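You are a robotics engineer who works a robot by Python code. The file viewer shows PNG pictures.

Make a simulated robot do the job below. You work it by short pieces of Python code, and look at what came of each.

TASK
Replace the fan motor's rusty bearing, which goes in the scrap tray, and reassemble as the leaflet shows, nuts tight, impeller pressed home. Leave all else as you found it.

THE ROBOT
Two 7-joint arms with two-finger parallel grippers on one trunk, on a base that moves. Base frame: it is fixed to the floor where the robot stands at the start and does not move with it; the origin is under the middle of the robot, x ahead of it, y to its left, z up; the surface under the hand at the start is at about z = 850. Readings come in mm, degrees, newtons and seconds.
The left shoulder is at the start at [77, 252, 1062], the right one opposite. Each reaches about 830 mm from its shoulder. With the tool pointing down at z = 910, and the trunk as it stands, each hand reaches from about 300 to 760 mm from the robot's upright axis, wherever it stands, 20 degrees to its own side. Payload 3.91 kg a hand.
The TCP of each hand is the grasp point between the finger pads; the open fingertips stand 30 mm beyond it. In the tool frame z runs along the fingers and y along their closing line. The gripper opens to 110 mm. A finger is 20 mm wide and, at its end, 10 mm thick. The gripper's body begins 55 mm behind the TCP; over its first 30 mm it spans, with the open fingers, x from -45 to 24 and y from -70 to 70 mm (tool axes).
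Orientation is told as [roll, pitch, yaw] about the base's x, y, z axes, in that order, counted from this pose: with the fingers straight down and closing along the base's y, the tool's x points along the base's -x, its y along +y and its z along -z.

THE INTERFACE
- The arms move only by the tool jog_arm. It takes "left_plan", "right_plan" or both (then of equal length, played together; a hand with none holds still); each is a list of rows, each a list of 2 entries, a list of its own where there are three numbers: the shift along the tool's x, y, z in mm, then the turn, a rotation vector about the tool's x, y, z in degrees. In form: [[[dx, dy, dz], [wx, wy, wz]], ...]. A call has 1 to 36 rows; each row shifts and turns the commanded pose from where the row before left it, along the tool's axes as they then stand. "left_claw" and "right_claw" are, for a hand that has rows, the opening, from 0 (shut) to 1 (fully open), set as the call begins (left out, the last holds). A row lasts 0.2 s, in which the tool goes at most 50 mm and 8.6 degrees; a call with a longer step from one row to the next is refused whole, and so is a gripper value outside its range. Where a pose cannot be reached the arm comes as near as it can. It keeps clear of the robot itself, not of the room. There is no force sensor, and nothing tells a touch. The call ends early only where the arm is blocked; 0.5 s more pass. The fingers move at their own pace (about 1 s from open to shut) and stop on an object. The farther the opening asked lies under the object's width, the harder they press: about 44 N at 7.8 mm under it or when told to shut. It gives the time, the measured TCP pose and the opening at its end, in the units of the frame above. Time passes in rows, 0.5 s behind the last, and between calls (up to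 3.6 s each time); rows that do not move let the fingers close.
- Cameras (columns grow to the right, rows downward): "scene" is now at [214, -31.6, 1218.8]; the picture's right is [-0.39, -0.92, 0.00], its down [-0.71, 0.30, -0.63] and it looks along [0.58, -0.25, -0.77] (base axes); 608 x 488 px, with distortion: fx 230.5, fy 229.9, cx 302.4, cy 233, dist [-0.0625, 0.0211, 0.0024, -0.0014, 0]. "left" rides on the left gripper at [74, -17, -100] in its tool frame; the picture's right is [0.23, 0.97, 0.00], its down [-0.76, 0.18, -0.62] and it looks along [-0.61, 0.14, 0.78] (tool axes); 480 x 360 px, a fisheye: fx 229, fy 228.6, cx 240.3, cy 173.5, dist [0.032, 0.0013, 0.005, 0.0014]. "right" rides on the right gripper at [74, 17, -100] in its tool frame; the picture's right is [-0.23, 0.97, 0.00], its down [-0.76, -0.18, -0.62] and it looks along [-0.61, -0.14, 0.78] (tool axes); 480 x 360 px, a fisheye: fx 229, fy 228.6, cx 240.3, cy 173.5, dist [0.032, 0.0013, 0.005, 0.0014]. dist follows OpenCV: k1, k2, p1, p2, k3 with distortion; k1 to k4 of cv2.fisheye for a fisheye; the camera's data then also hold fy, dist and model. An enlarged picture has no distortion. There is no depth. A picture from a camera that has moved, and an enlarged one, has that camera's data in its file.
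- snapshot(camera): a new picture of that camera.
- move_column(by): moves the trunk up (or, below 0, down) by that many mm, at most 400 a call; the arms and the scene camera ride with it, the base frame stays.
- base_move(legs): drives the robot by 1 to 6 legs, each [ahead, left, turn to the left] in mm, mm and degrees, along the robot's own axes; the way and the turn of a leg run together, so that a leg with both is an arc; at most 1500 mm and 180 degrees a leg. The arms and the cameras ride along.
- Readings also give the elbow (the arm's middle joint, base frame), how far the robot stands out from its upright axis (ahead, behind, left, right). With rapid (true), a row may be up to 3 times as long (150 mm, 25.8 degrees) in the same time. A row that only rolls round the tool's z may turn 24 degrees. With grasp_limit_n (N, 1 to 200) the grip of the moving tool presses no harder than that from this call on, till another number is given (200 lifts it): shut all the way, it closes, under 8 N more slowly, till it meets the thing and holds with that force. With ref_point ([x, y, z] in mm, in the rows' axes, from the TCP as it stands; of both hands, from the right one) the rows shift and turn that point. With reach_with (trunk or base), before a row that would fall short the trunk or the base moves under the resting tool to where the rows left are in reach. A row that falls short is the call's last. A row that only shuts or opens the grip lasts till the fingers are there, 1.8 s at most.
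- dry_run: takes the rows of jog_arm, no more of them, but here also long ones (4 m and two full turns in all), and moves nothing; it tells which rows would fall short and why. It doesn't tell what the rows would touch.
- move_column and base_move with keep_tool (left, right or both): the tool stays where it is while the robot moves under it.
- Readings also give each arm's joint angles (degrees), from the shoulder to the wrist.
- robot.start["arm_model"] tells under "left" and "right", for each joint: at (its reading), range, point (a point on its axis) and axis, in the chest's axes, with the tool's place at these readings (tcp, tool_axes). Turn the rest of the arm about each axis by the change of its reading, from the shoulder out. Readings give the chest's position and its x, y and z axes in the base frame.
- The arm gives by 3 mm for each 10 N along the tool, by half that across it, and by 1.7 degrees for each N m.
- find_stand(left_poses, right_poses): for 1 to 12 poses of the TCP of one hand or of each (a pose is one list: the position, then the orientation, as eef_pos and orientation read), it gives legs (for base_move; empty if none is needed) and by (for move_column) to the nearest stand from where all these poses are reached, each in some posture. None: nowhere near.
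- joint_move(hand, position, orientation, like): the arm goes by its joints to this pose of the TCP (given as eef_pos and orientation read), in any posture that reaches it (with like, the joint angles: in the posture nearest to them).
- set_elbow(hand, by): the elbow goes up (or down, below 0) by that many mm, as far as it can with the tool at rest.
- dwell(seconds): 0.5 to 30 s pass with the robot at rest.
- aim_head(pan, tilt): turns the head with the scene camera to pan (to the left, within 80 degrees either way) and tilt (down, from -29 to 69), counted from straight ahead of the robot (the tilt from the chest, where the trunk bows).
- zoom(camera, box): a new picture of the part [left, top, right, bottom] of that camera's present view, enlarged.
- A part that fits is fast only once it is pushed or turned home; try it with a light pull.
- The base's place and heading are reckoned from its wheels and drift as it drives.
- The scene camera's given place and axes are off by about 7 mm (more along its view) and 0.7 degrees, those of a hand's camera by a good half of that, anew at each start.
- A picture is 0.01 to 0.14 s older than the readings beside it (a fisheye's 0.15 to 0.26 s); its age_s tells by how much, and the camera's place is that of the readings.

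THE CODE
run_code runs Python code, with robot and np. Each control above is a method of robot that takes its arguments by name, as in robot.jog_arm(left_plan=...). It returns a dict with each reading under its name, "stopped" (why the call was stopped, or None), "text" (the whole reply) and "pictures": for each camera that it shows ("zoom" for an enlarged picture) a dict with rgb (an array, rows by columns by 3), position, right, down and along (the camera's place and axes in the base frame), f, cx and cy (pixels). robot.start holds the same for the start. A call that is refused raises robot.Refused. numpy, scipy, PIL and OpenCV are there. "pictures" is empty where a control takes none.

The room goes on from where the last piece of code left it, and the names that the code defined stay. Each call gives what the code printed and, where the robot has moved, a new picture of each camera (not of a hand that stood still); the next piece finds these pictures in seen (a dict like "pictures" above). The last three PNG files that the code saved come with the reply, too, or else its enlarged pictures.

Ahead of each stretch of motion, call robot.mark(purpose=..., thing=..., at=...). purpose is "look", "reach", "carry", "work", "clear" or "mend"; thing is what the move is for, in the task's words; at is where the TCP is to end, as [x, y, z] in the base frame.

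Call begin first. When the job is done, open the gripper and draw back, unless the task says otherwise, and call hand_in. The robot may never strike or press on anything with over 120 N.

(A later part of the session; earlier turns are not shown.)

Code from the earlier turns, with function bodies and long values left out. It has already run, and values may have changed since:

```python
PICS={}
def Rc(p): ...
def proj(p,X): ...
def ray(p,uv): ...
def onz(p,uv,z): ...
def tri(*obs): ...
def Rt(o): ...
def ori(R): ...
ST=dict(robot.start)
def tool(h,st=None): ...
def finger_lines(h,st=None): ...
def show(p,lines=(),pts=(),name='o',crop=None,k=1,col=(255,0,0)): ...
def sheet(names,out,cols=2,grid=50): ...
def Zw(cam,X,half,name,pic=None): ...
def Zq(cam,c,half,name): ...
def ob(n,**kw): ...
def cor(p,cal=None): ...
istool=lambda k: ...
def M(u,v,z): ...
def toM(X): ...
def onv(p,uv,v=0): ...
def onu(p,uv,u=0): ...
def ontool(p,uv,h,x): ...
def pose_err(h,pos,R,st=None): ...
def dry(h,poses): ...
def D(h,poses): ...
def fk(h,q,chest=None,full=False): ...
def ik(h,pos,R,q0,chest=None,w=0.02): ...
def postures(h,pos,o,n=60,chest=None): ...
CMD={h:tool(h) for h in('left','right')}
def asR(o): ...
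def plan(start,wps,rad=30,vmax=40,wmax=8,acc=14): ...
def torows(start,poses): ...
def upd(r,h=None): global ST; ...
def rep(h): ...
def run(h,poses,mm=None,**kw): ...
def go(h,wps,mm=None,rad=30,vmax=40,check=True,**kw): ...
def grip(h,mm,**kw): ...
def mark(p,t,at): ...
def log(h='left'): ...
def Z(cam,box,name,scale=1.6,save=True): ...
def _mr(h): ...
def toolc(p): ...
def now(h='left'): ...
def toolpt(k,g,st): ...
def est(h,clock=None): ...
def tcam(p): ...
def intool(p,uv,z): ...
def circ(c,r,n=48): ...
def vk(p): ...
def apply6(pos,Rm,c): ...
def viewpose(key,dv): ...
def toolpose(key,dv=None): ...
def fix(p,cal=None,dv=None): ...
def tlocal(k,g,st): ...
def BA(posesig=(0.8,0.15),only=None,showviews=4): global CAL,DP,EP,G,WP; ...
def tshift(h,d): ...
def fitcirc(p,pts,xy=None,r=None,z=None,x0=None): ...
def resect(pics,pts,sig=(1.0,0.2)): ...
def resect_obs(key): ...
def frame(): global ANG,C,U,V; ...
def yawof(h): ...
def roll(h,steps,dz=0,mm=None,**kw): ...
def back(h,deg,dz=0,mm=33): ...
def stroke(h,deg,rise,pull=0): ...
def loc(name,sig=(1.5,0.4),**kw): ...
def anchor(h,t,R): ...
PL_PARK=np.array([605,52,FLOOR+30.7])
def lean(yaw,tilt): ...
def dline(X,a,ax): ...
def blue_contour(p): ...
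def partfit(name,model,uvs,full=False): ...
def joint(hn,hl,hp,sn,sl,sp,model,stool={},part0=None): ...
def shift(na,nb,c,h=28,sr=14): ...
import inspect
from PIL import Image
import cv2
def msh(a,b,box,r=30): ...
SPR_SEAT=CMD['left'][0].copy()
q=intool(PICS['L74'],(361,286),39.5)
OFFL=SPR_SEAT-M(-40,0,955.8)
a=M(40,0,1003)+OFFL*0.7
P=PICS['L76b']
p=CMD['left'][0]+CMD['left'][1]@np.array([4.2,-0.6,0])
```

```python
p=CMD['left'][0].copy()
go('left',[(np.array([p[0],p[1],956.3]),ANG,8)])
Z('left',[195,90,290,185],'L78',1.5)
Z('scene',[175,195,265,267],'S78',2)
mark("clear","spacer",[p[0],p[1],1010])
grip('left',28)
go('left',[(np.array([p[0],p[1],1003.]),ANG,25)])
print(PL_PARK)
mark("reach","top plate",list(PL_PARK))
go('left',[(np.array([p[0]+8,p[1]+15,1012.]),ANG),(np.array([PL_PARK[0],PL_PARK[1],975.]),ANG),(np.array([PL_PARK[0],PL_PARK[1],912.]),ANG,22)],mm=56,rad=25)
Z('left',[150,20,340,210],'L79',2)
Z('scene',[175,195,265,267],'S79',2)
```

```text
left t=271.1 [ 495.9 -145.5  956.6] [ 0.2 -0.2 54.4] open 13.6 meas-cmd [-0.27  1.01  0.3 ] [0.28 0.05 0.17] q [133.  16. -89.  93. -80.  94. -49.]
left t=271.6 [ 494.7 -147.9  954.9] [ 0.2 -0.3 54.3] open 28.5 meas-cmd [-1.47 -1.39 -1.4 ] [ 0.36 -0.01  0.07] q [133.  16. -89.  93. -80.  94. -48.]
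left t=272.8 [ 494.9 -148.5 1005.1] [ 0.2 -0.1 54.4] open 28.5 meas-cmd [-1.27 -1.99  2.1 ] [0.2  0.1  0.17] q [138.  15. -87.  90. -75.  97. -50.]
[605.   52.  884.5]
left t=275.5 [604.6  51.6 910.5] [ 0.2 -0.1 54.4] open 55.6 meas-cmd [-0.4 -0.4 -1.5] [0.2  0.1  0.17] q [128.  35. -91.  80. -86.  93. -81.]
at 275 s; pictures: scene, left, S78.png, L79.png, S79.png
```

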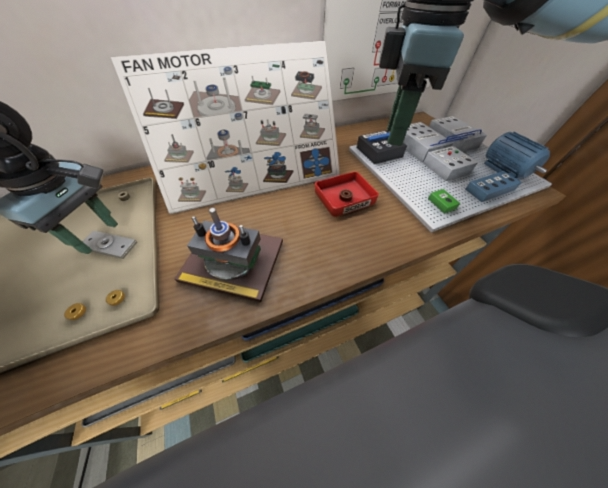

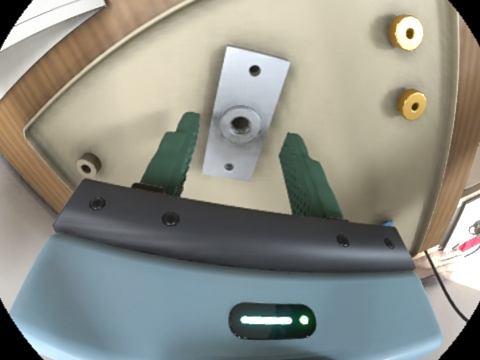

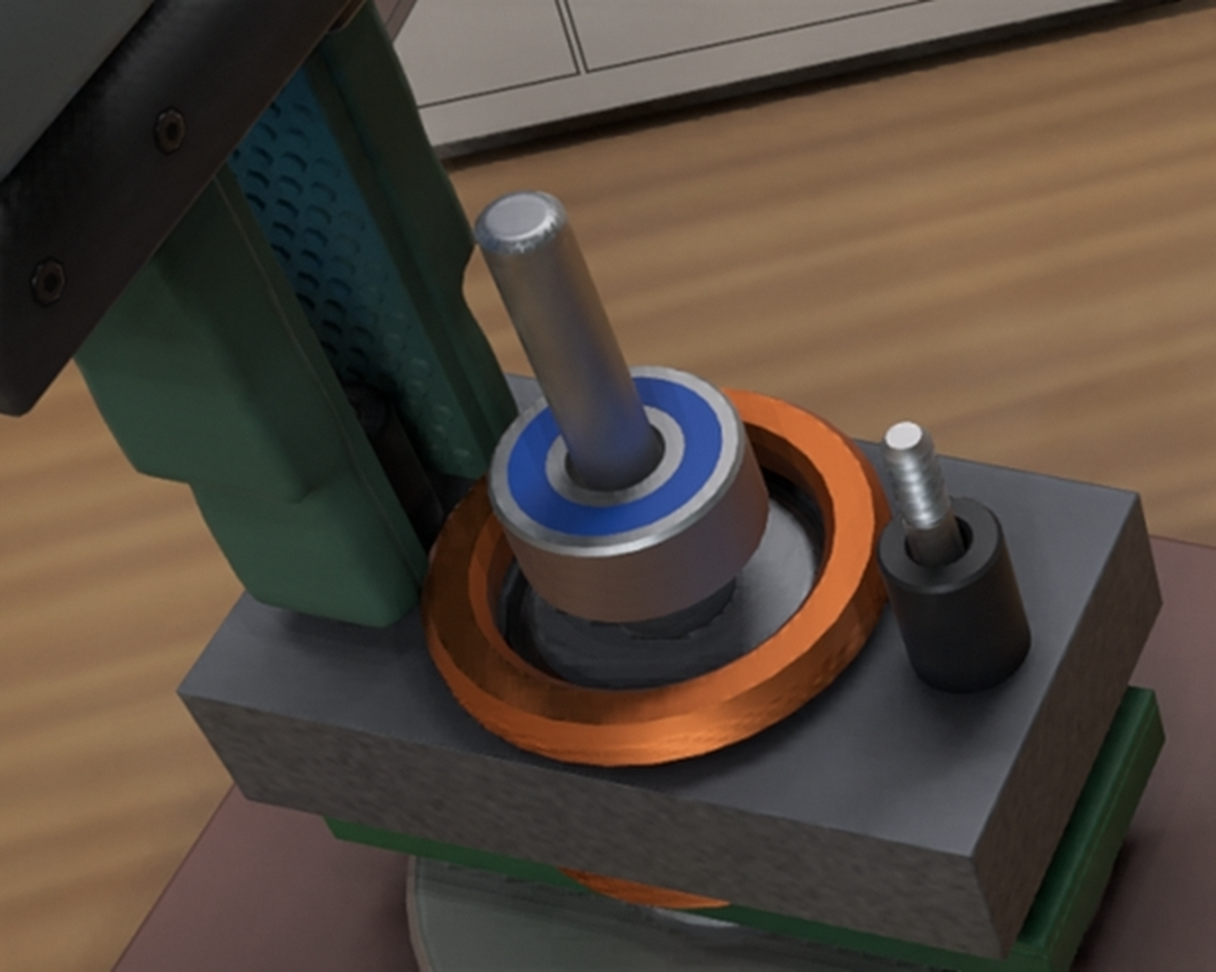

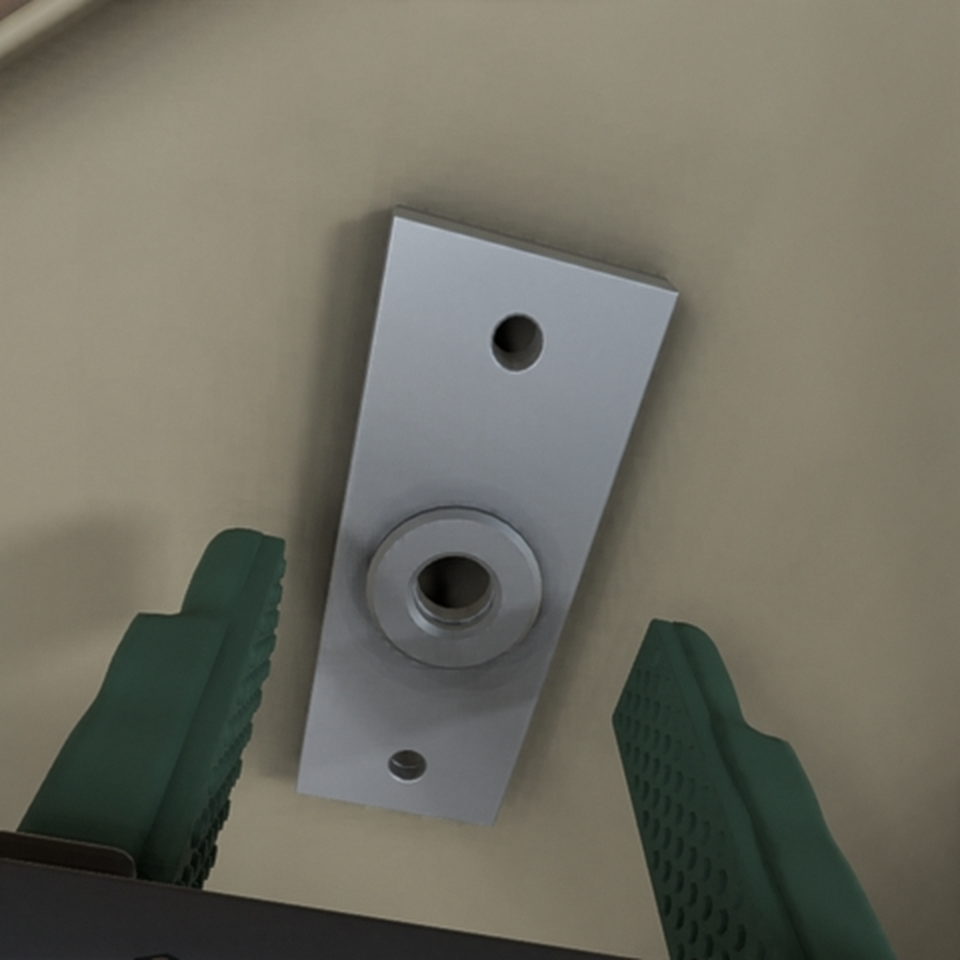

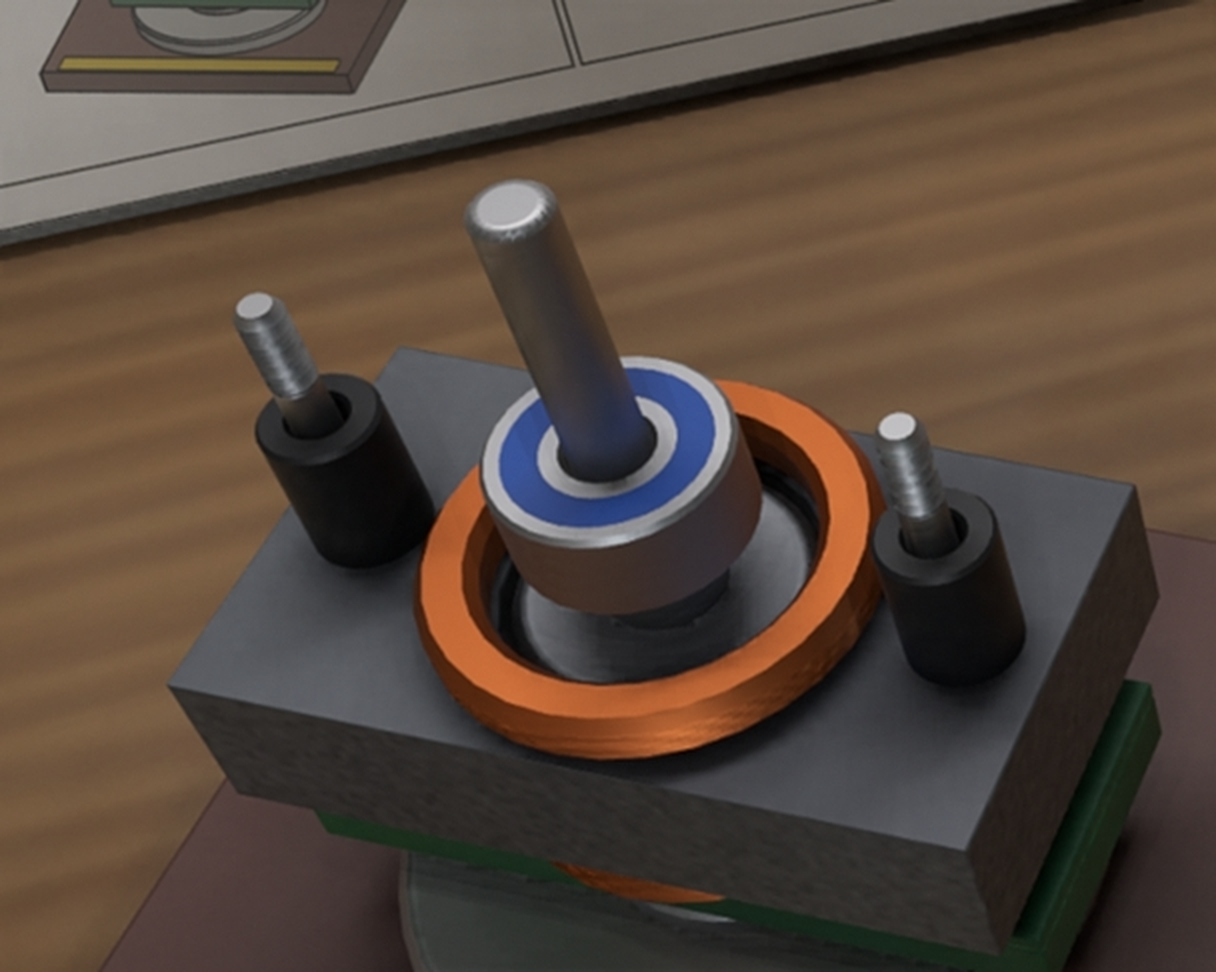

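```python
PLM=np.array([[51.65,-20.6,0],[51.65,20.6,0],[-51.65,-20.6,0],[-51.65,20.6,0],[40,0,0],[-40,0,0]],float)
print(partfit('L79',PLM,[(393,216),(679,293),(298,793),(494,826),(517,343),(407,765)]))
print(partfit('L29',PLM[4:],[(537,388),(409,858)]) if False else '')
for uv in [(537,388),(409,858)]: print(intool(PICS['L29'],uv,21.8))
```

```text
L79 part in tool [-0.51 -0.67 48.1   0.08] res 1.7
[-0.51 -0.67 48.1   0.08]

[40.41  0.19 21.8 ]
[-40.98   0.4   21.8 ]
at 275 s; pictures: none, as the robot has not moved
```

```python
p=CMD['left'][0]+CMD['left'][1]@np.array([-0.5,-0.7,0]);p[2]=CMD['left'][0][2]-26
print(p)
go('left',[(p,ANG,9)],mm=54)
grip('left',0)
Z('left',[150,20,340,210],'L80',2)
```

```text
[605.86  52.   886.  ]
left t=276.8 [604.6  49.8 886.2] [ 0.2 -0.1 54.4] open 53.8 meas-cmd [-1.26 -2.2   0.2 ] [0.2  0.1  0.17] q [127.  35. -94.  80. -86.  90. -81.]
left t=277.8 [604.7  50.2 886.4] [ 0.1  0.4 54.3] open 42.0 meas-cmd [-1.16 -1.8   0.4 ] [-0.27  0.31  0.07] q [127.  35. -94.  80. -86.  90. -81.]
at 278 s; pictures: scene, left, L80.png
```

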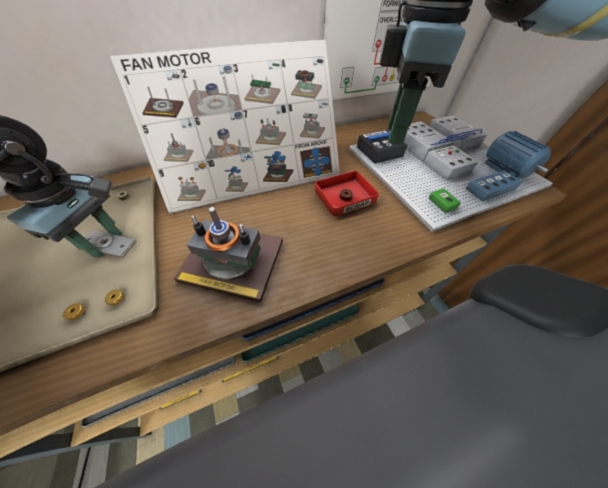

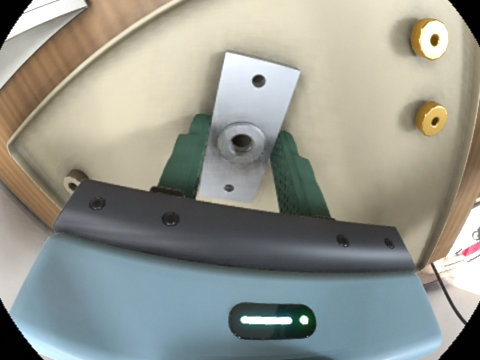

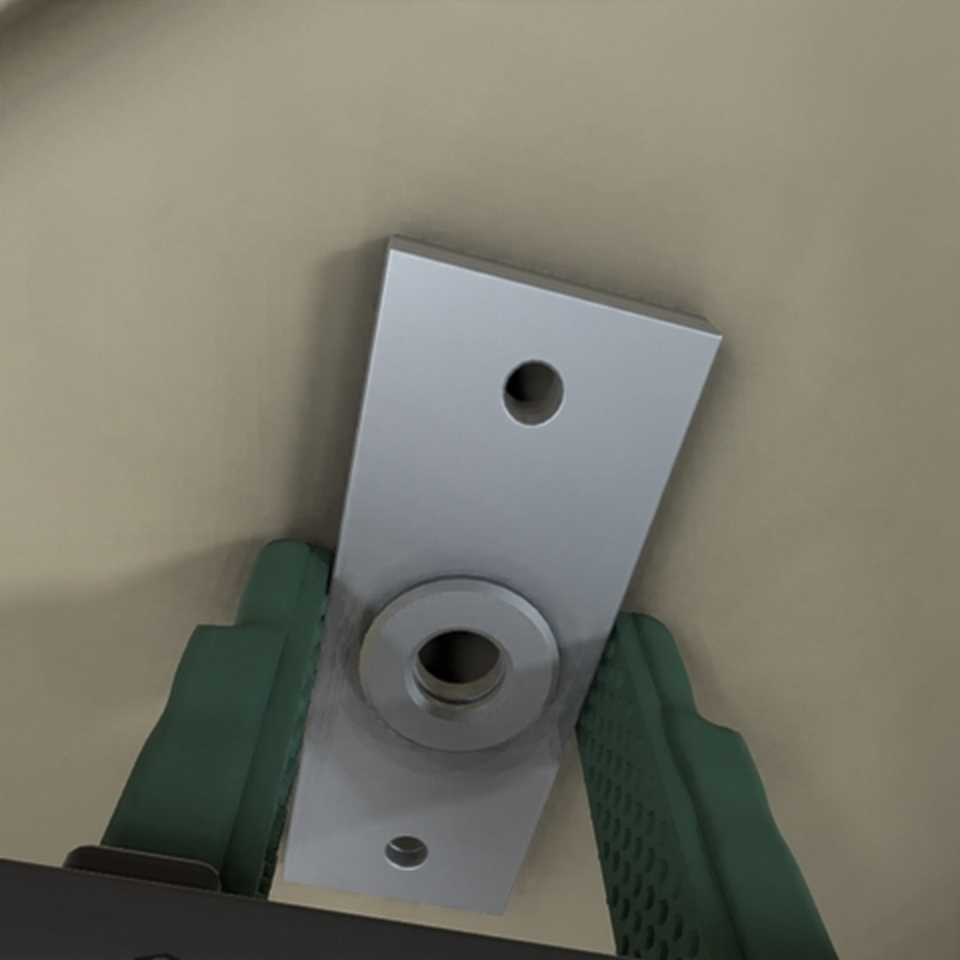

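```python
q=partfit('L80',PLM,[(389,250),(722,336),(283,879),(503,914),(533,392),(406,852)])
p=CMD['left'][0].copy()
zb=q[2]+9
print('plate bottom below TCP',zb)
mark("carry","top plate",list(M(0,0,951.4+q[2])))
a=M(q[0],q[1],986.5+zb+7)+np.array([0.3,-1.2,0])
go('left',[(p+np.array([0,0,70]),ANG,25),(np.array([540,-60,a[2]+12]),ANG),(a+np.array([0,0,12]),ANG),(a,ANG,8)],rad=25)
Z('left',[150,20,340,210],'L81',2)
Z('scene',[150,120,300,305],'S81',2)
```

```text
L80 part in tool [-0.61 -0.03 22.95  0.03] res 1.7
plate bottom below TCP 31.948621711828558
left t=281.0 [ 474.7 -176.5 1024.7] [ 0.1  0.3 54.3] open 42.0 meas-cmd [ 0.19 -0.94 -0.75] [-0.19  0.26  0.07] q [140.  12. -86.  90. -72.  98. -46.]
at 281 s; pictures: scene, left, L81.png, S81.png
```

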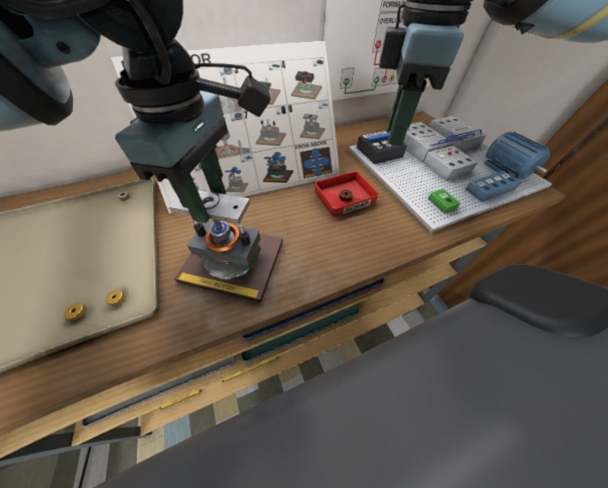

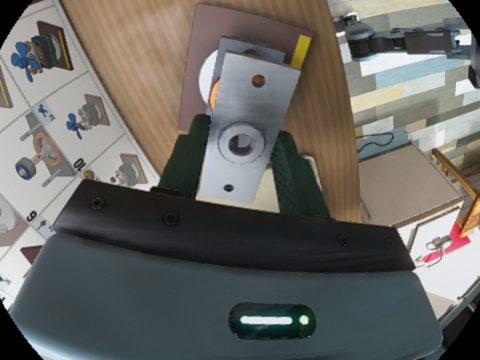

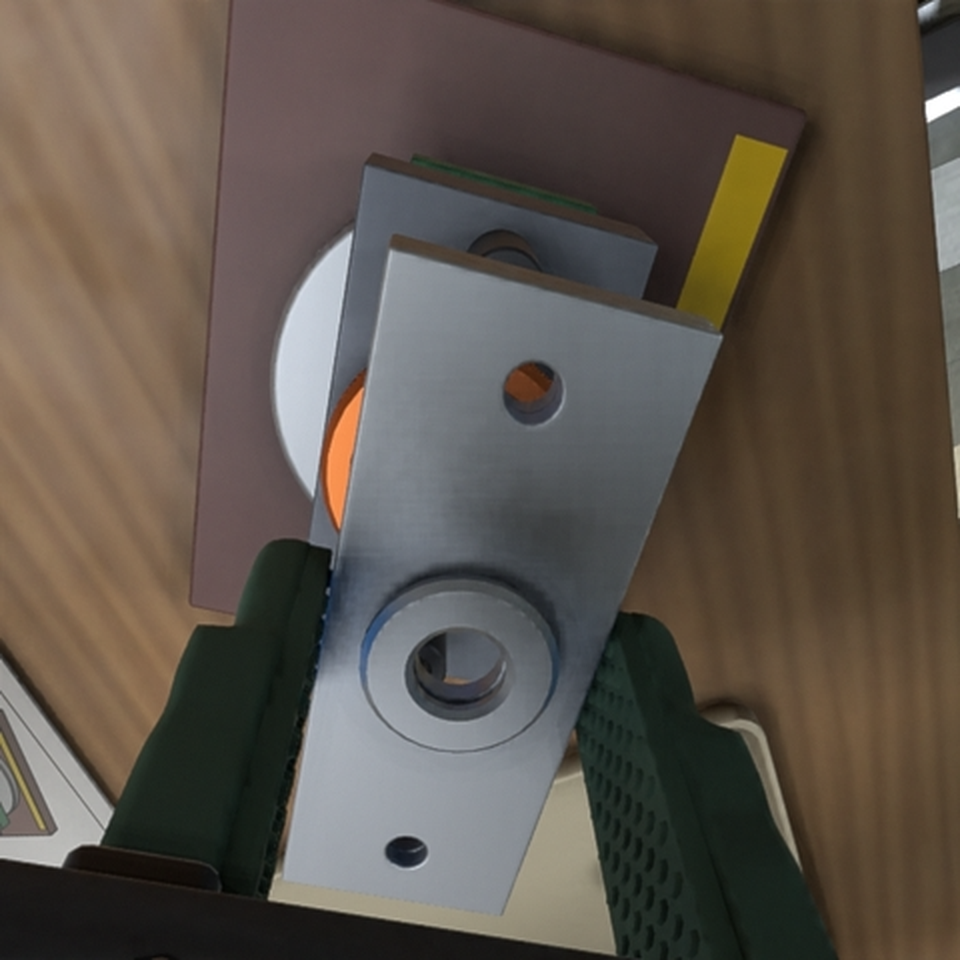

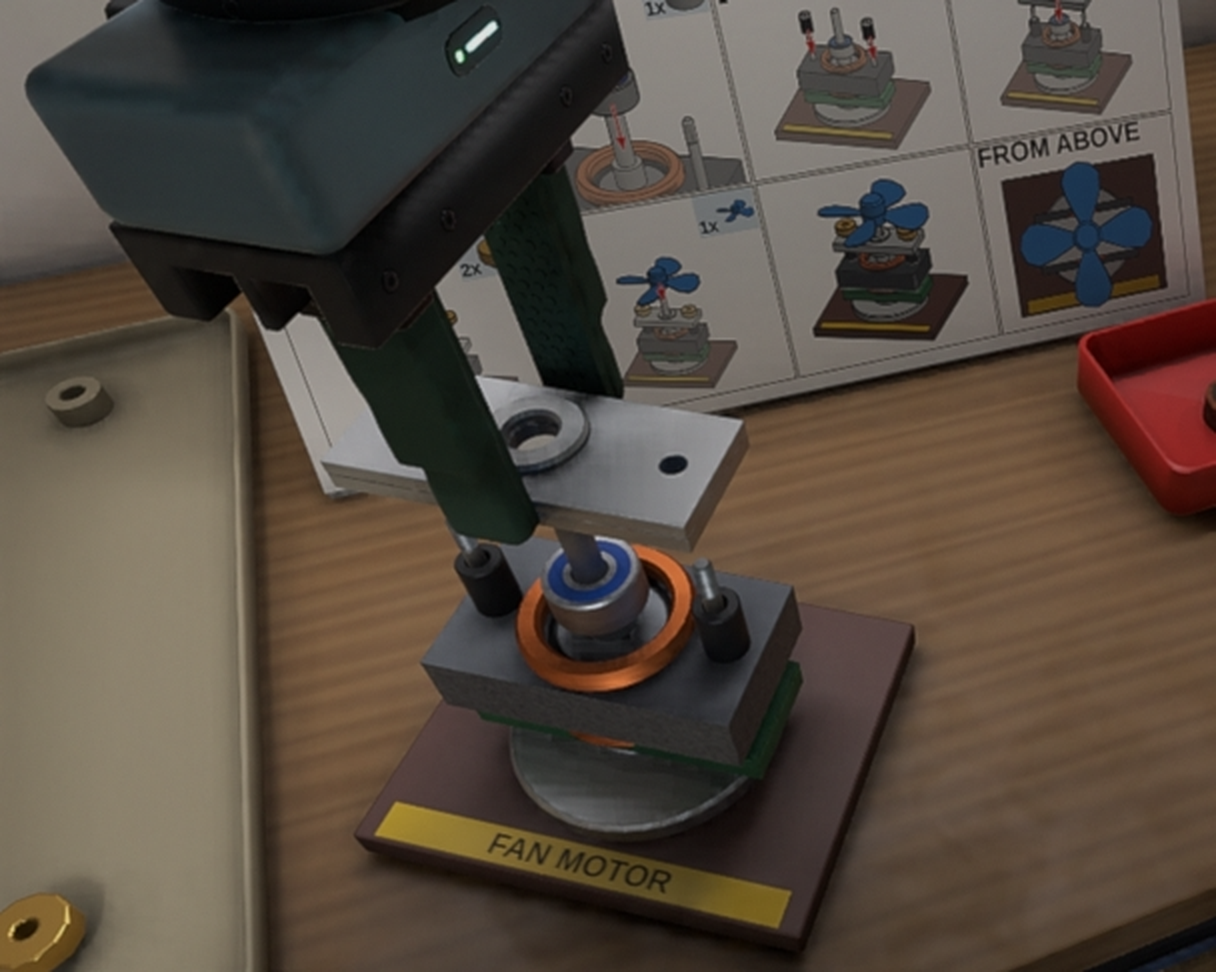

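```python
out=joint('L81',dict(labNR=(787,149),labFR=(737,135),stFRt=(657,246),stBRt=(365,165)),{0:(390,249),1:(722,336),2:(283,879),3:(503,914),4:(534,392),5:(406,852)},
 'S81',dict(labNL=(374,835),labFL=(395,801),labNR=(780,926),labFR=(792,891),studR=(702,566),stFLt=(422,664),stFRt=(730,728),stBRt=(792,587)),{0:(743,419),1:(684,528),3:(323,461),4:(673,464)},PLM)
print(out)
print(CMD['left'][0],toM(CMD['left'][0]))
```

```text
hand [  -0.93   -0.56 1025.03] [ 0.17  0.16 54.3 ] | part in tool [-0.5  -0.05 22.84  0.08] | part at [  -0.49   -0.58 1002.19] yaw off -0.01 fit 1.4
(array([ 473.6 , -174.31, 1025.03]), array([[-0.58, -0.81, -0.  ],
       [-0.81,  0.58, -0.  ],
       [ 0.  ,  0.  , -1.  ]]), array([ 473.84, -173.94, 1002.19]), np.float64(54.222783074034936))
[ 474.51 -175.56 1025.45] [  -1.41    0.91 1025.45]
at 281 s; pictures: none, as the robot has not moved
```

```python
d=M(0.5,0.6,0)-M(0,0,0)
p=CMD['left'][0]+d
go('left',[(np.array([p[0],p[1],1021.]),ANG,4),(np.array([p[0],p[1],996.5]),ANG,7)],rad=1)
Z('left',[150,20,340,210],'L82',2)
Z('scene',[150,120,300,305],'S82',2)
```

```text
left t=282.3 [ 475.8 -174.4  997. ] [ 0.2  0.4 54.4] open 42.0 meas-cmd [0.51 1.11 0.5 ] [-0.21  0.4   0.17] q [138.  12. -87.  92. -74.  95. -45.]
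at 282 s; pictures: scene, left, L82.png, S82.png
```

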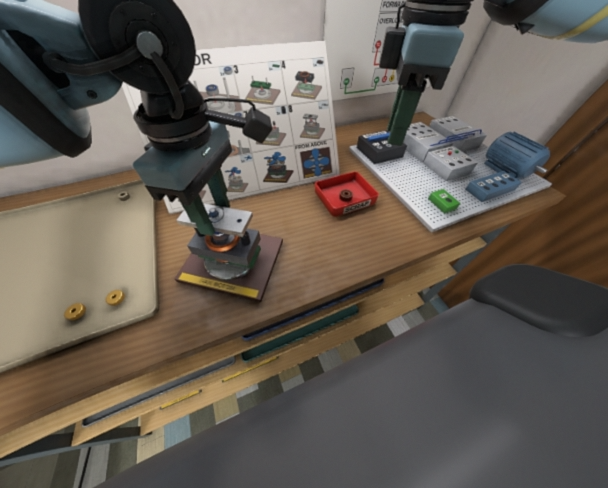

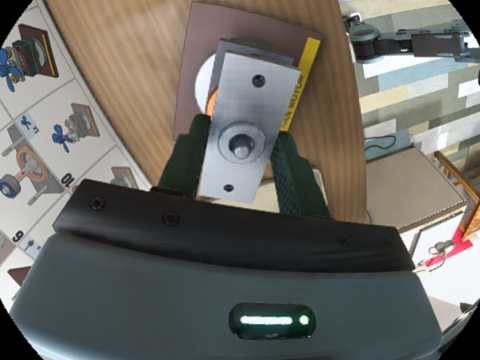

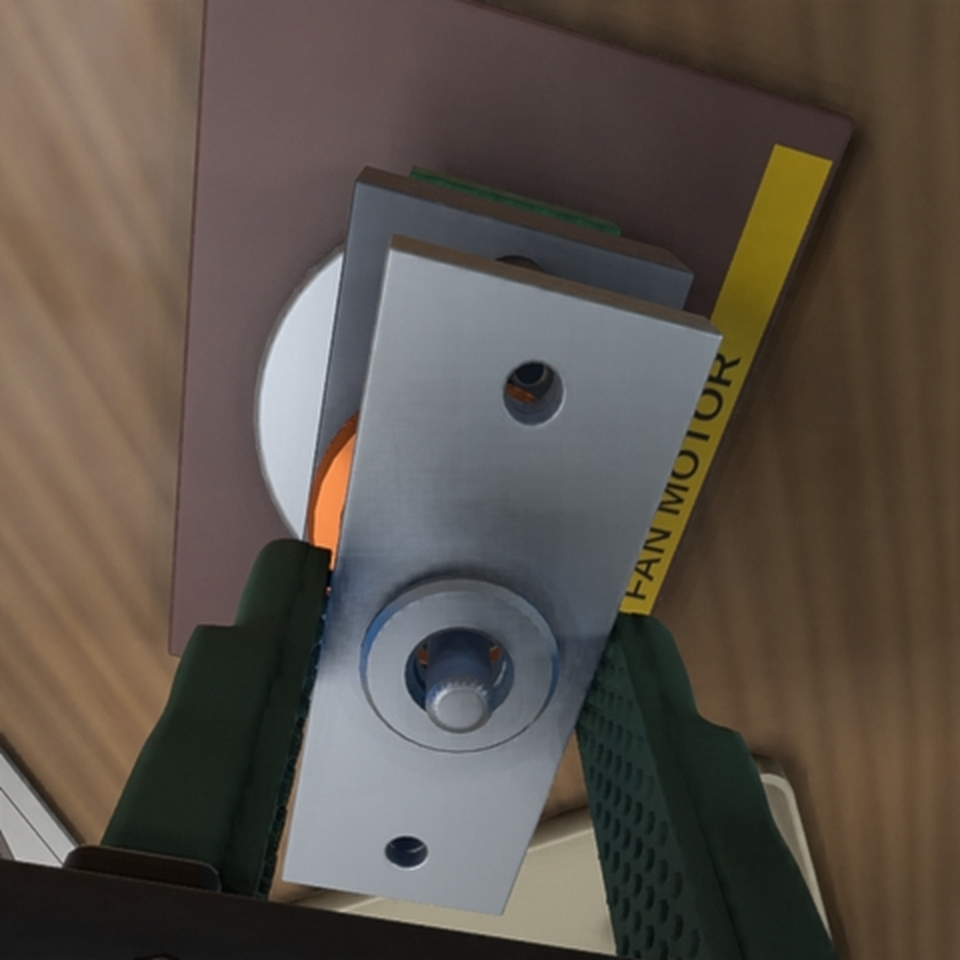

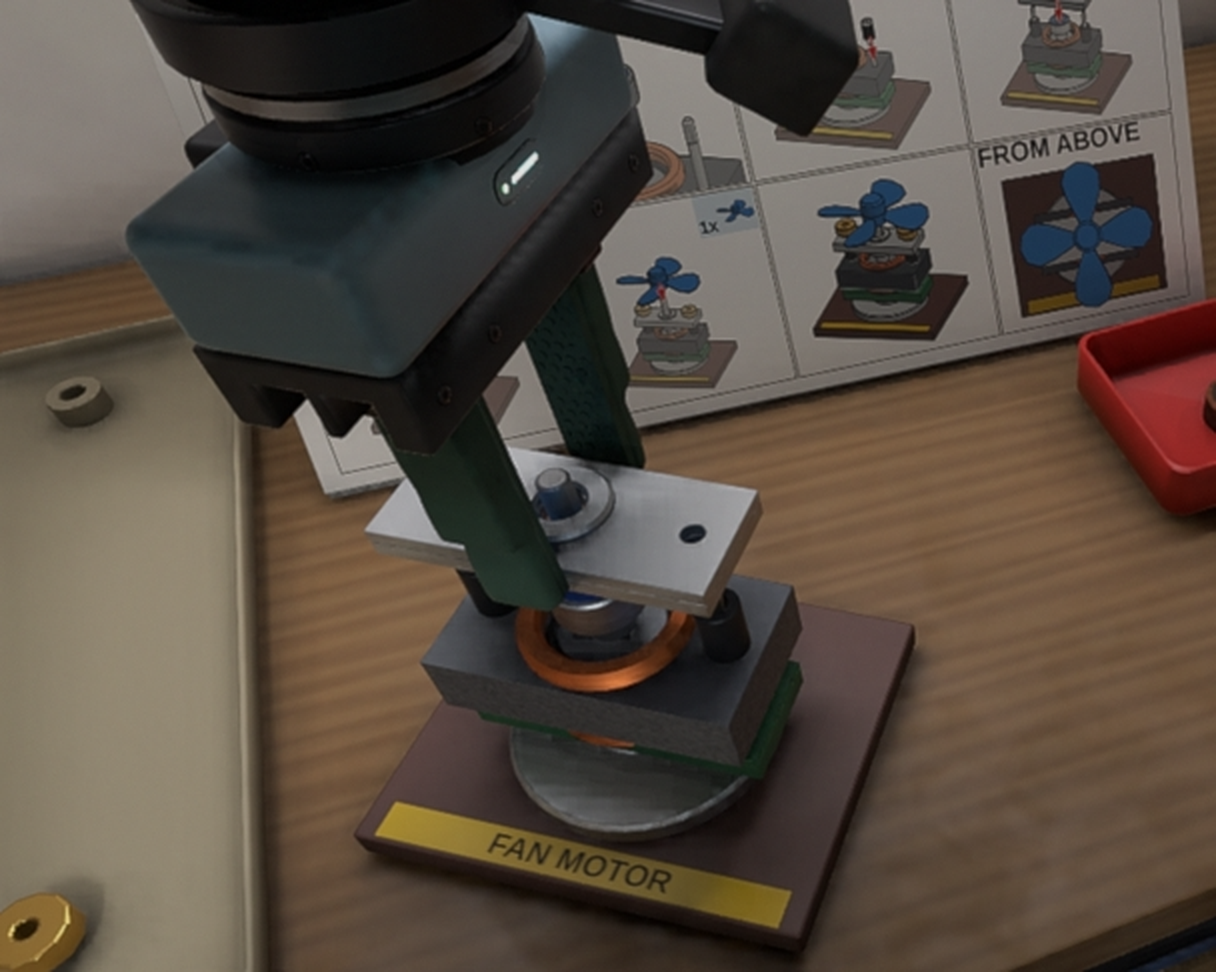

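```python
out=joint('L82',dict(labNR=(832,161),labFR=(775,144),stFRt=(693,275),stBRt=(356,180),shaft=(458,708),studR=(531,372)),{0:(390,249),1:(722,336),2:(283,879),3:(503,914),4:(534,392),5:(406,852)},
 'S82',dict(labNL=(374,835),labFL=(395,801),labNR=(780,926),labFR=(792,891),stFLt=(422,664),stFRt=(730,728),stBRt=(792,587),shaft=(552,478)),{0:(757,490),1:(705,597),3:(366,530),4:(692,533)},PLM)
print(intool(PICS['L82'],(531,372),out[0][2]-961.2),intool(PICS['L82'],(458,708),out[0][2]-986.6))
```

```text
hand [ -0.64  -0.08 996.09] [ 0.07  0.16 54.44] | part in tool [-0.54 -0.05 22.73  0.11] | part at [ -0.16  -0.05 973.36] yaw off 0.10 fit 2.8
[39.07  0.74 34.89] [-0.32 -0.41  9.49]
at 282 s; pictures: none, as the robot has not moved
```

```python
p=CMD['left'][0].copy()
go('left',[(np.array([p[0],p[1],972.8]),ANG,3.5)])
Z('left',[150,20,340,210],'L83',2)
Z('scene',[175,195,265,267],'S83',2)
```

```text
left t=283.9 [ 476.2 -175.7  980.7] [-0.2  0.4 54.4] open 42.0 meas-cmd [ 0.91 -0.19  7.9 ] [-0.44  0.07  0.17] q [136.  13. -88.  93. -76.  94. -45.]
at 284 s; pictures: scene, left, L83.png, S83.png
```

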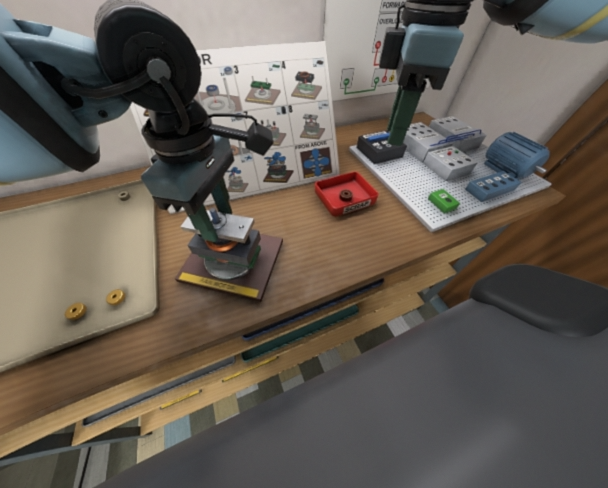

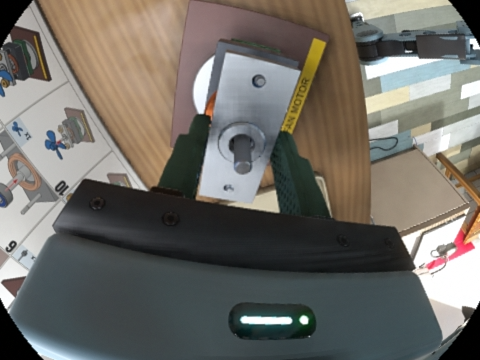

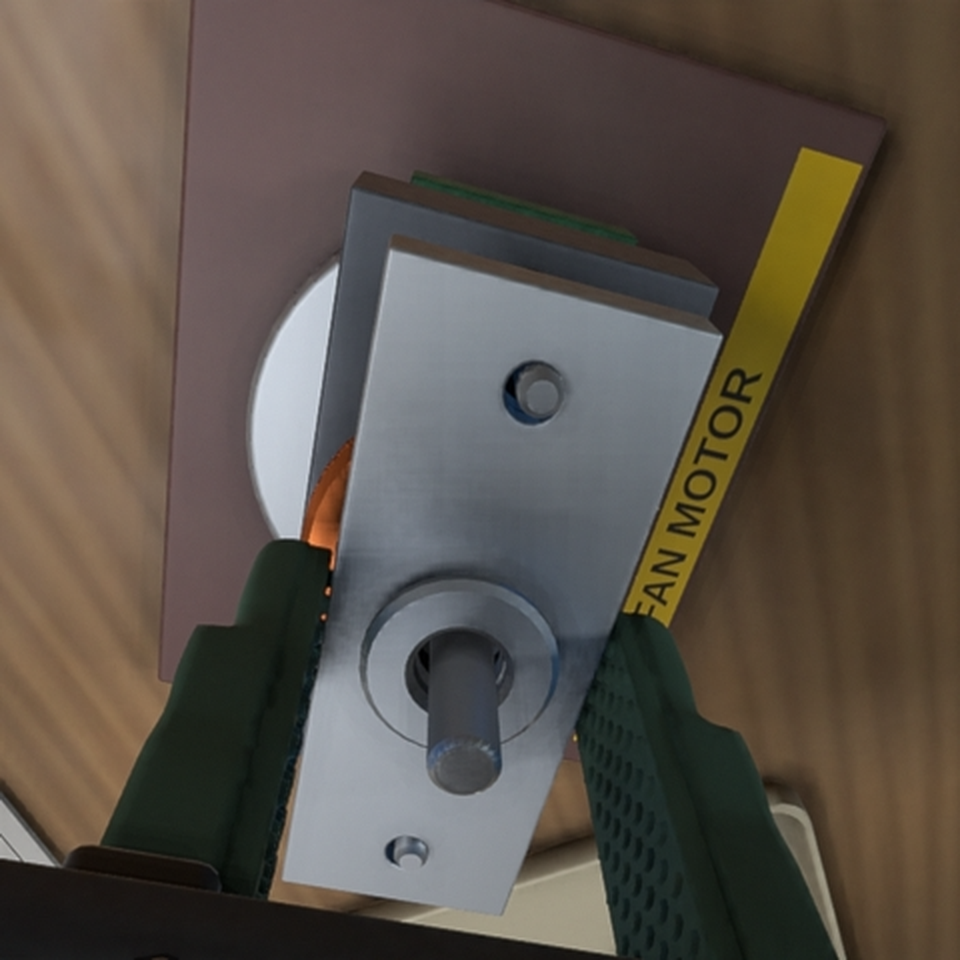

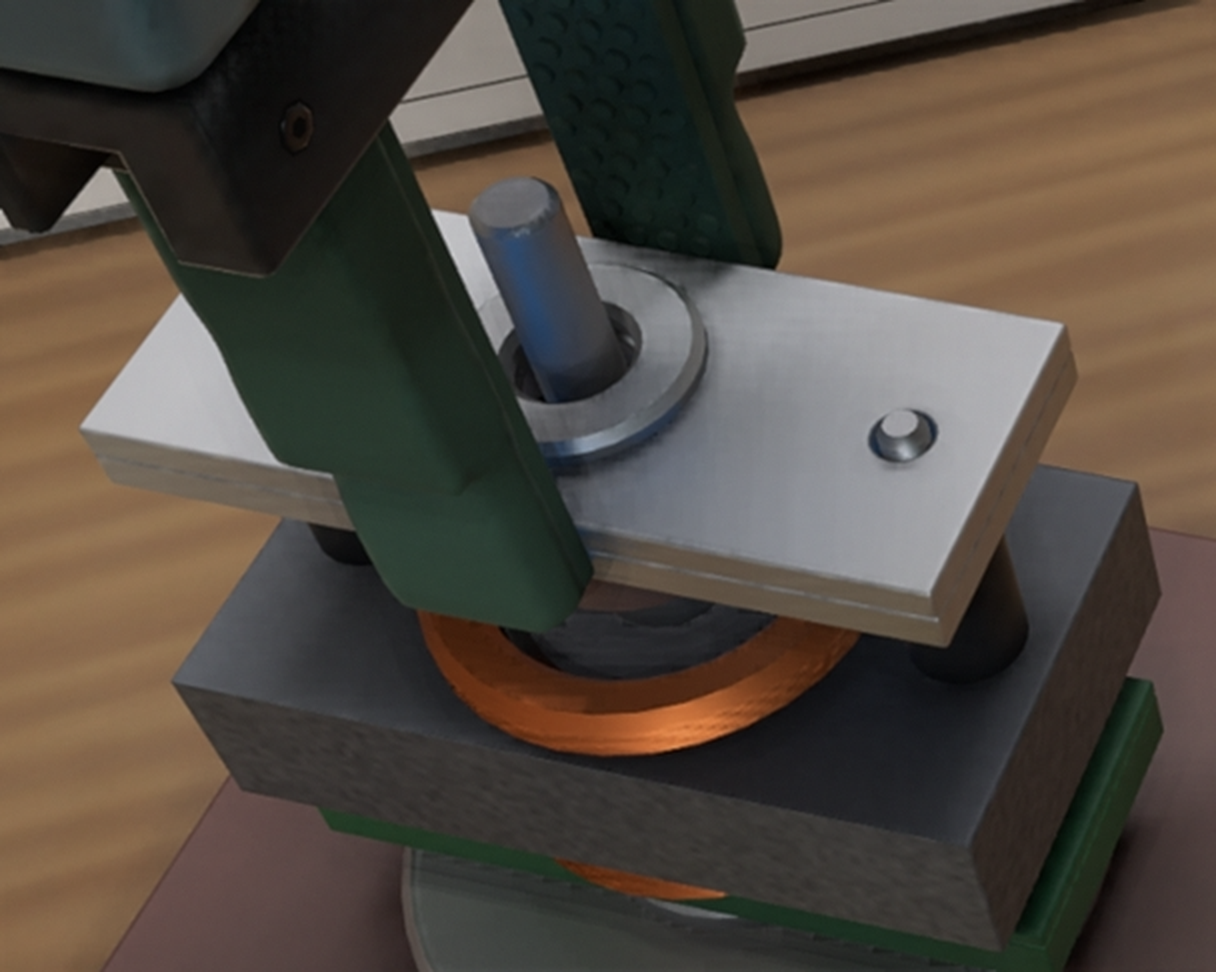

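```python
out=joint('L83',dict(labNR=(862,166),labFR=(802,148),stFRt=(719,290),stBRt=(351,188),shaft=(464,768),studR=(539,395),studL=(410,860)),{0:(390,249),1:(722,336),2:(283,879),3:(503,914),4:(534,392),5:(406,852)},
 'S83',dict(stFLt=(174,682),stFRt=(972,846),stBRt=(1137,483),shaft=(514,203),studR=(901,422)),{0:(1063,324),1:(931,596),3:(81,429),4:(902,435)},PLM)
Z('left',[215,115,270,170],'L83b',2)
Z('scene',[195,220,255,262],'S83b',2)
```

```text
hand [  0.07   0.09 981.27] [-0.29  0.25 54.33] | part in tool [-0.67  0.04 23.06  0.12] | part at [  0.63   0.16 958.21] yaw off -0.02 fit 2.7
at 284 s; pictures: L83b.png, S83b.png
```

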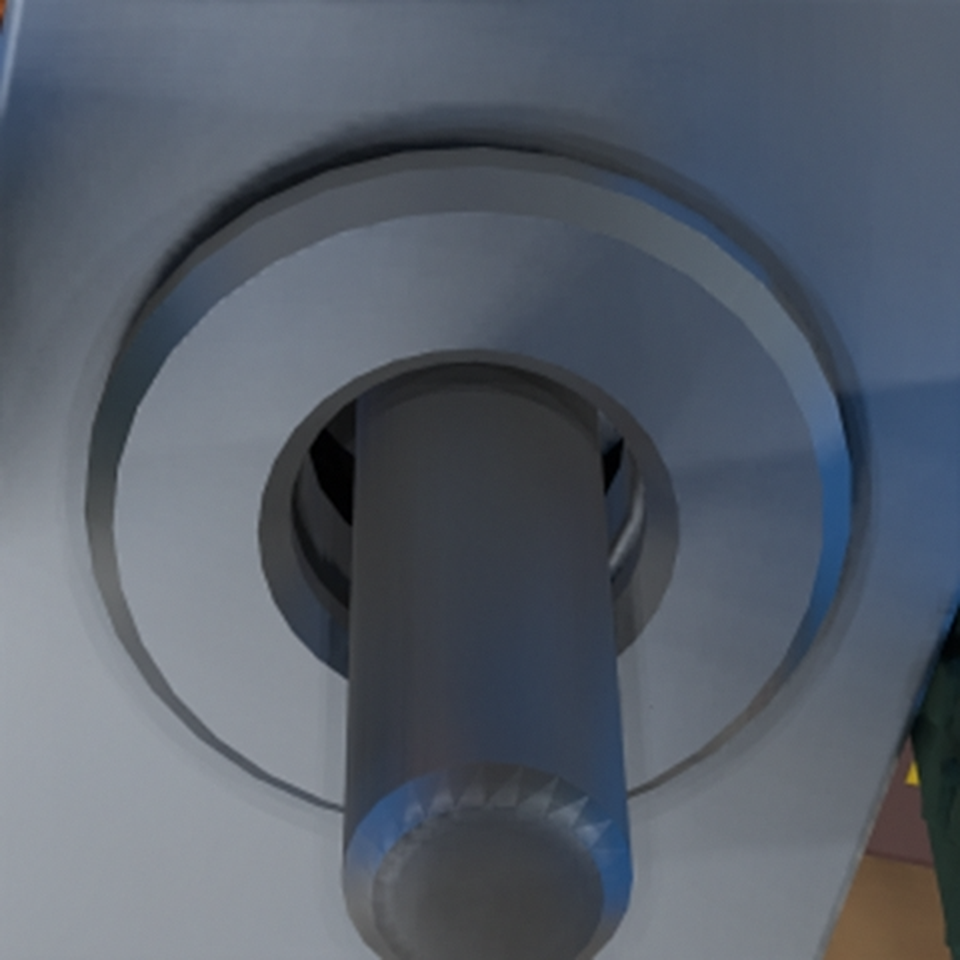

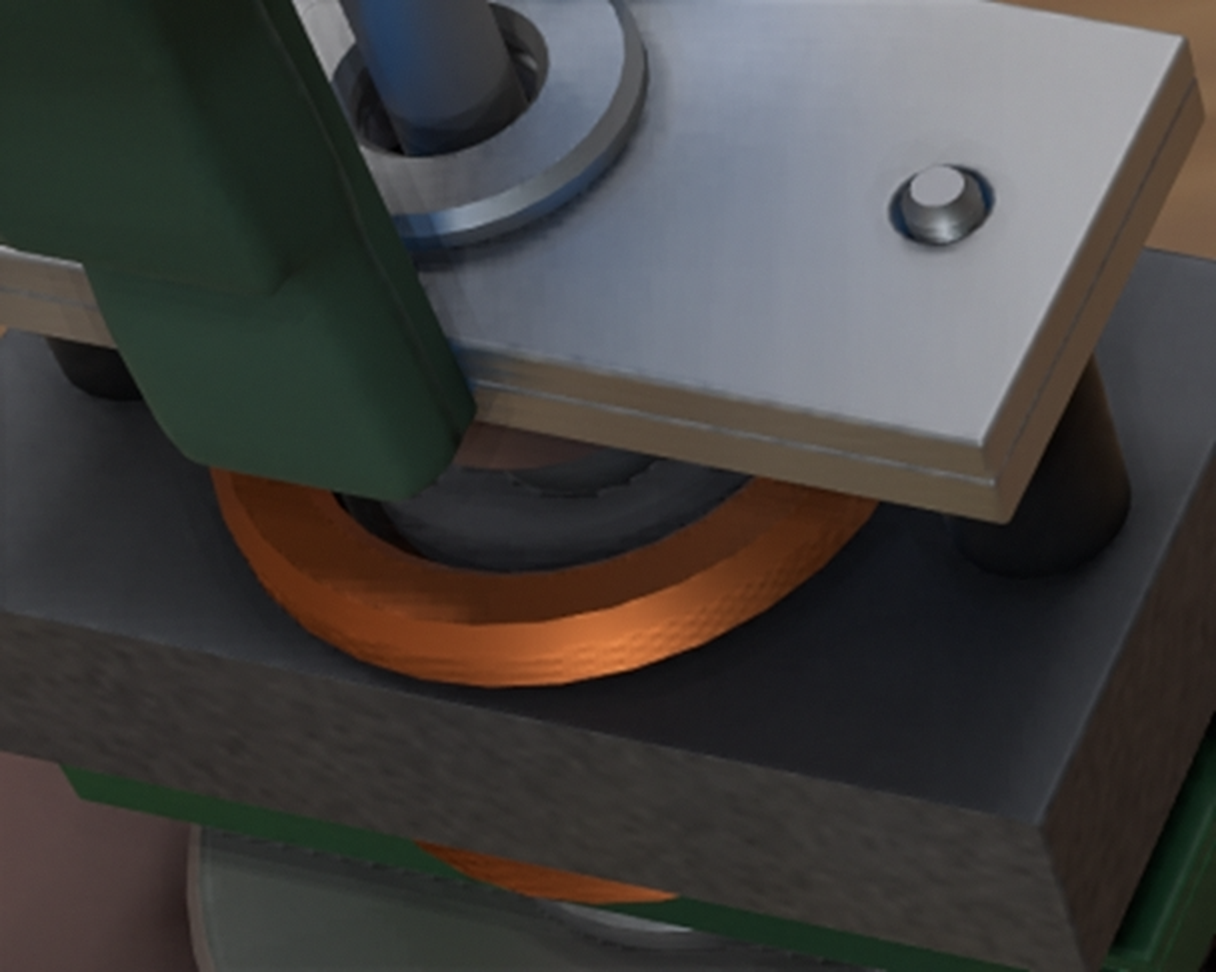

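```python
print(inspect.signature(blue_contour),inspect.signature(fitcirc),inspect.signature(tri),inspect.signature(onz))
import dis
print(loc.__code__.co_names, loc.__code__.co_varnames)
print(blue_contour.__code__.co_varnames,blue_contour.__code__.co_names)
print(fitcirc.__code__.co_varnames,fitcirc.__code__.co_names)
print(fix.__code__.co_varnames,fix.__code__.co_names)
print(PICS['L76'].keys())
```

```text
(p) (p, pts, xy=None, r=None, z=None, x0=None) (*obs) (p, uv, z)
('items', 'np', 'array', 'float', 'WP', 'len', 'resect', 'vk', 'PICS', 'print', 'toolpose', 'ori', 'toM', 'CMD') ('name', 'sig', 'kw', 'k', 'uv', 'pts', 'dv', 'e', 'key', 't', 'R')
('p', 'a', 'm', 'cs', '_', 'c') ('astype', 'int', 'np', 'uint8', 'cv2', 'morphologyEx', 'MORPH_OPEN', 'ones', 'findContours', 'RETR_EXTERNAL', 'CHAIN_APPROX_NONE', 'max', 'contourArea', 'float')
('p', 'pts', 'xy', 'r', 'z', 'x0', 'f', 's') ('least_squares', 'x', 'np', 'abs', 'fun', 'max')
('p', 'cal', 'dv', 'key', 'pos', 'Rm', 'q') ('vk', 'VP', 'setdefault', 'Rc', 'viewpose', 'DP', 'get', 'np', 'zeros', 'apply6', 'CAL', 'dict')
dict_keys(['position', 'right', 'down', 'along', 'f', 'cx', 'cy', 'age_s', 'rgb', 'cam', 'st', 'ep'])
at 284 s; pictures: none, as the robot has not moved
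```

```python
from scipy.optimize import least_squares
def bluepts(p,box):
    a=p['rgb'].astype(int)
    m=((a[...,2]-a[...,0]>55)&(a[...,2]-a[...,1]>35)).astype(np.uint8)
    mm=np.zeros_like(m);x0,y0,x1,y1=box;mm[y0:y1,x0:x1]=m[y0:y1,x0:x1]
    mm=cv2.morphologyEx(mm,cv2.MORPH_OPEN,np.ones((3,3)))
    cs,_=cv2.findContours(mm,cv2.RETR_EXTERNAL,cv2.CHAIN_APPROX_NONE)
    c=max(cs,key=cv2.contourArea)
    h=cv2.convexHull(c)[:,0,:].astype(float)
    return h
hL=bluepts(PICS['L76'],(420,220,610,420)); hS=bluepts(PICS['S79'],(480,350,740,540))
loc('S79',studL=(254,306),studR=(897,426),stFLt=(169,686),stFRt=(967,849),stBRt=(1133,485))
loc('L76',labNL=(648,582),labFL=(605,574),stFLt=(571,584),studL=(458,592),studR=(607,5))
cL=fix(PICS['L76']);cS=fix(PICS['S79'])
def res(x):
    r=[]
    for c,h in ((cL,hL),(cS,hS)):
        for uv in h:
            X=onz(c,uv,x[2]); r.append(np.hypot(X[0]-x[0],X[1]-x[1])-x[3])
    return np.array(r)
s=least_squares(res,[474.6,-173.9,947,11],loss='soft_l1',f_scale=0.2)
print(s.x,toM(s.x[:3]),np.abs(s.fun).max())
print('shaft',toM(tri((cL,(532,397)),(cS,(510,207)))[0]) if isinstance(tri((cL,(532,397)),(cS,(510,207))),tuple) else toM(tri((cL,(532,397)),(cS,(510,207)))))
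print('spacer R top',toM(onz(cS,(935,535),942.4)), 'spacer L top',toM(onz(cS,(318,417),942.4)))
```

```text
scene fit [ 0.14 -0.48  0.19 -0.16 -0.04  0.12] 1.3025312972976433
tool [ 497.33 -142.69 1007.58] [ 0.12 -0.12 53.93] motor frame [  38.6     0.21 1007.58] fit 1.9 tool-cmd [22.04 32.82 34.78]
[ 474.21 -174.4   947.29   12.43] [ -0.65  -0.01 947.29] 0.6035669652320106
shaft [ -0.75   0.17 986.7 ]
spacer R top [-40.88  -0.61 942.4 ] spacer L top [ 38.8   -0.53 942.4 ]
at 284 s; pictures: none, as the robot has not moved
```

```python
print(ST['text'])
print([k for k in PICS if k[0]=='S' and k[1:3].isdigit() and 20<=int(k[1:3])<=34])
print([k for k in PICS if k[0]=='L' and k[1:3].isdigit() and 24<=int(k[1:3])<=31])
a=PICS['S27']['rgb'];b=PICS['S83']['rgb']
Image.fromarray(np.vstack([a[100:900],b[100:900]])).save('cmp.png')
print(PICS['S27']['position'],PICS['S83']['position'])
```

```text
clock: 283.9
left_eef_pos: [476.2, -175.7, 980.7]
left_orientation: [-0.2, 0.4, 54.4]
left_opening: 42.0
left_joint angles: [136.3, 12.6, -88.0, 92.7, -76.1, 94.0, -44.9]
left_elbow: [399.3, 125.7, 1141.5]
right_eef_pos: [454.4, -455.3, 1084.6]
right_orientation: [-0.2, -0.2, 54.1]
right_opening: 29.9
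right_joint angles: [148.3, 54.5, -85.2, 106.1, 112.5, -109.8, 2.3]
right_elbow: [273.4, -679.8, 1158.8]
left joints allow a turn about the tool's z of: [130.0, -230.0]
trunk travel left (down, up): [-324.0, 191.0]
robot x, y, heading: [2.2, -171.5, 0.3]
stands out: [534.0, 312.0, 353.0, 575.0]
chest position: [61.0, -173.1, 1069.8]
chest axes: [[0.8451, 0.0024, -0.5346], [-0.003, 1.0, -0.0003], [0.5346, 0.0019, 0.8451]]
head pan, tilt: [-22.8, 50.6]
['S20', 'S21', 'S24', 'S25', 'S27', 'S29', 'S34']
['L24', 'L25a', 'L25', 'L26', 'L27', 'L28a', 'L28', 'L29', 'L30a', 'L30', 'L31a', 'L31']
[ 215.1 -204.5 1218.3] [ 214.4 -204.1 1217. ]
at 284 s; pictures: cmp.png
```

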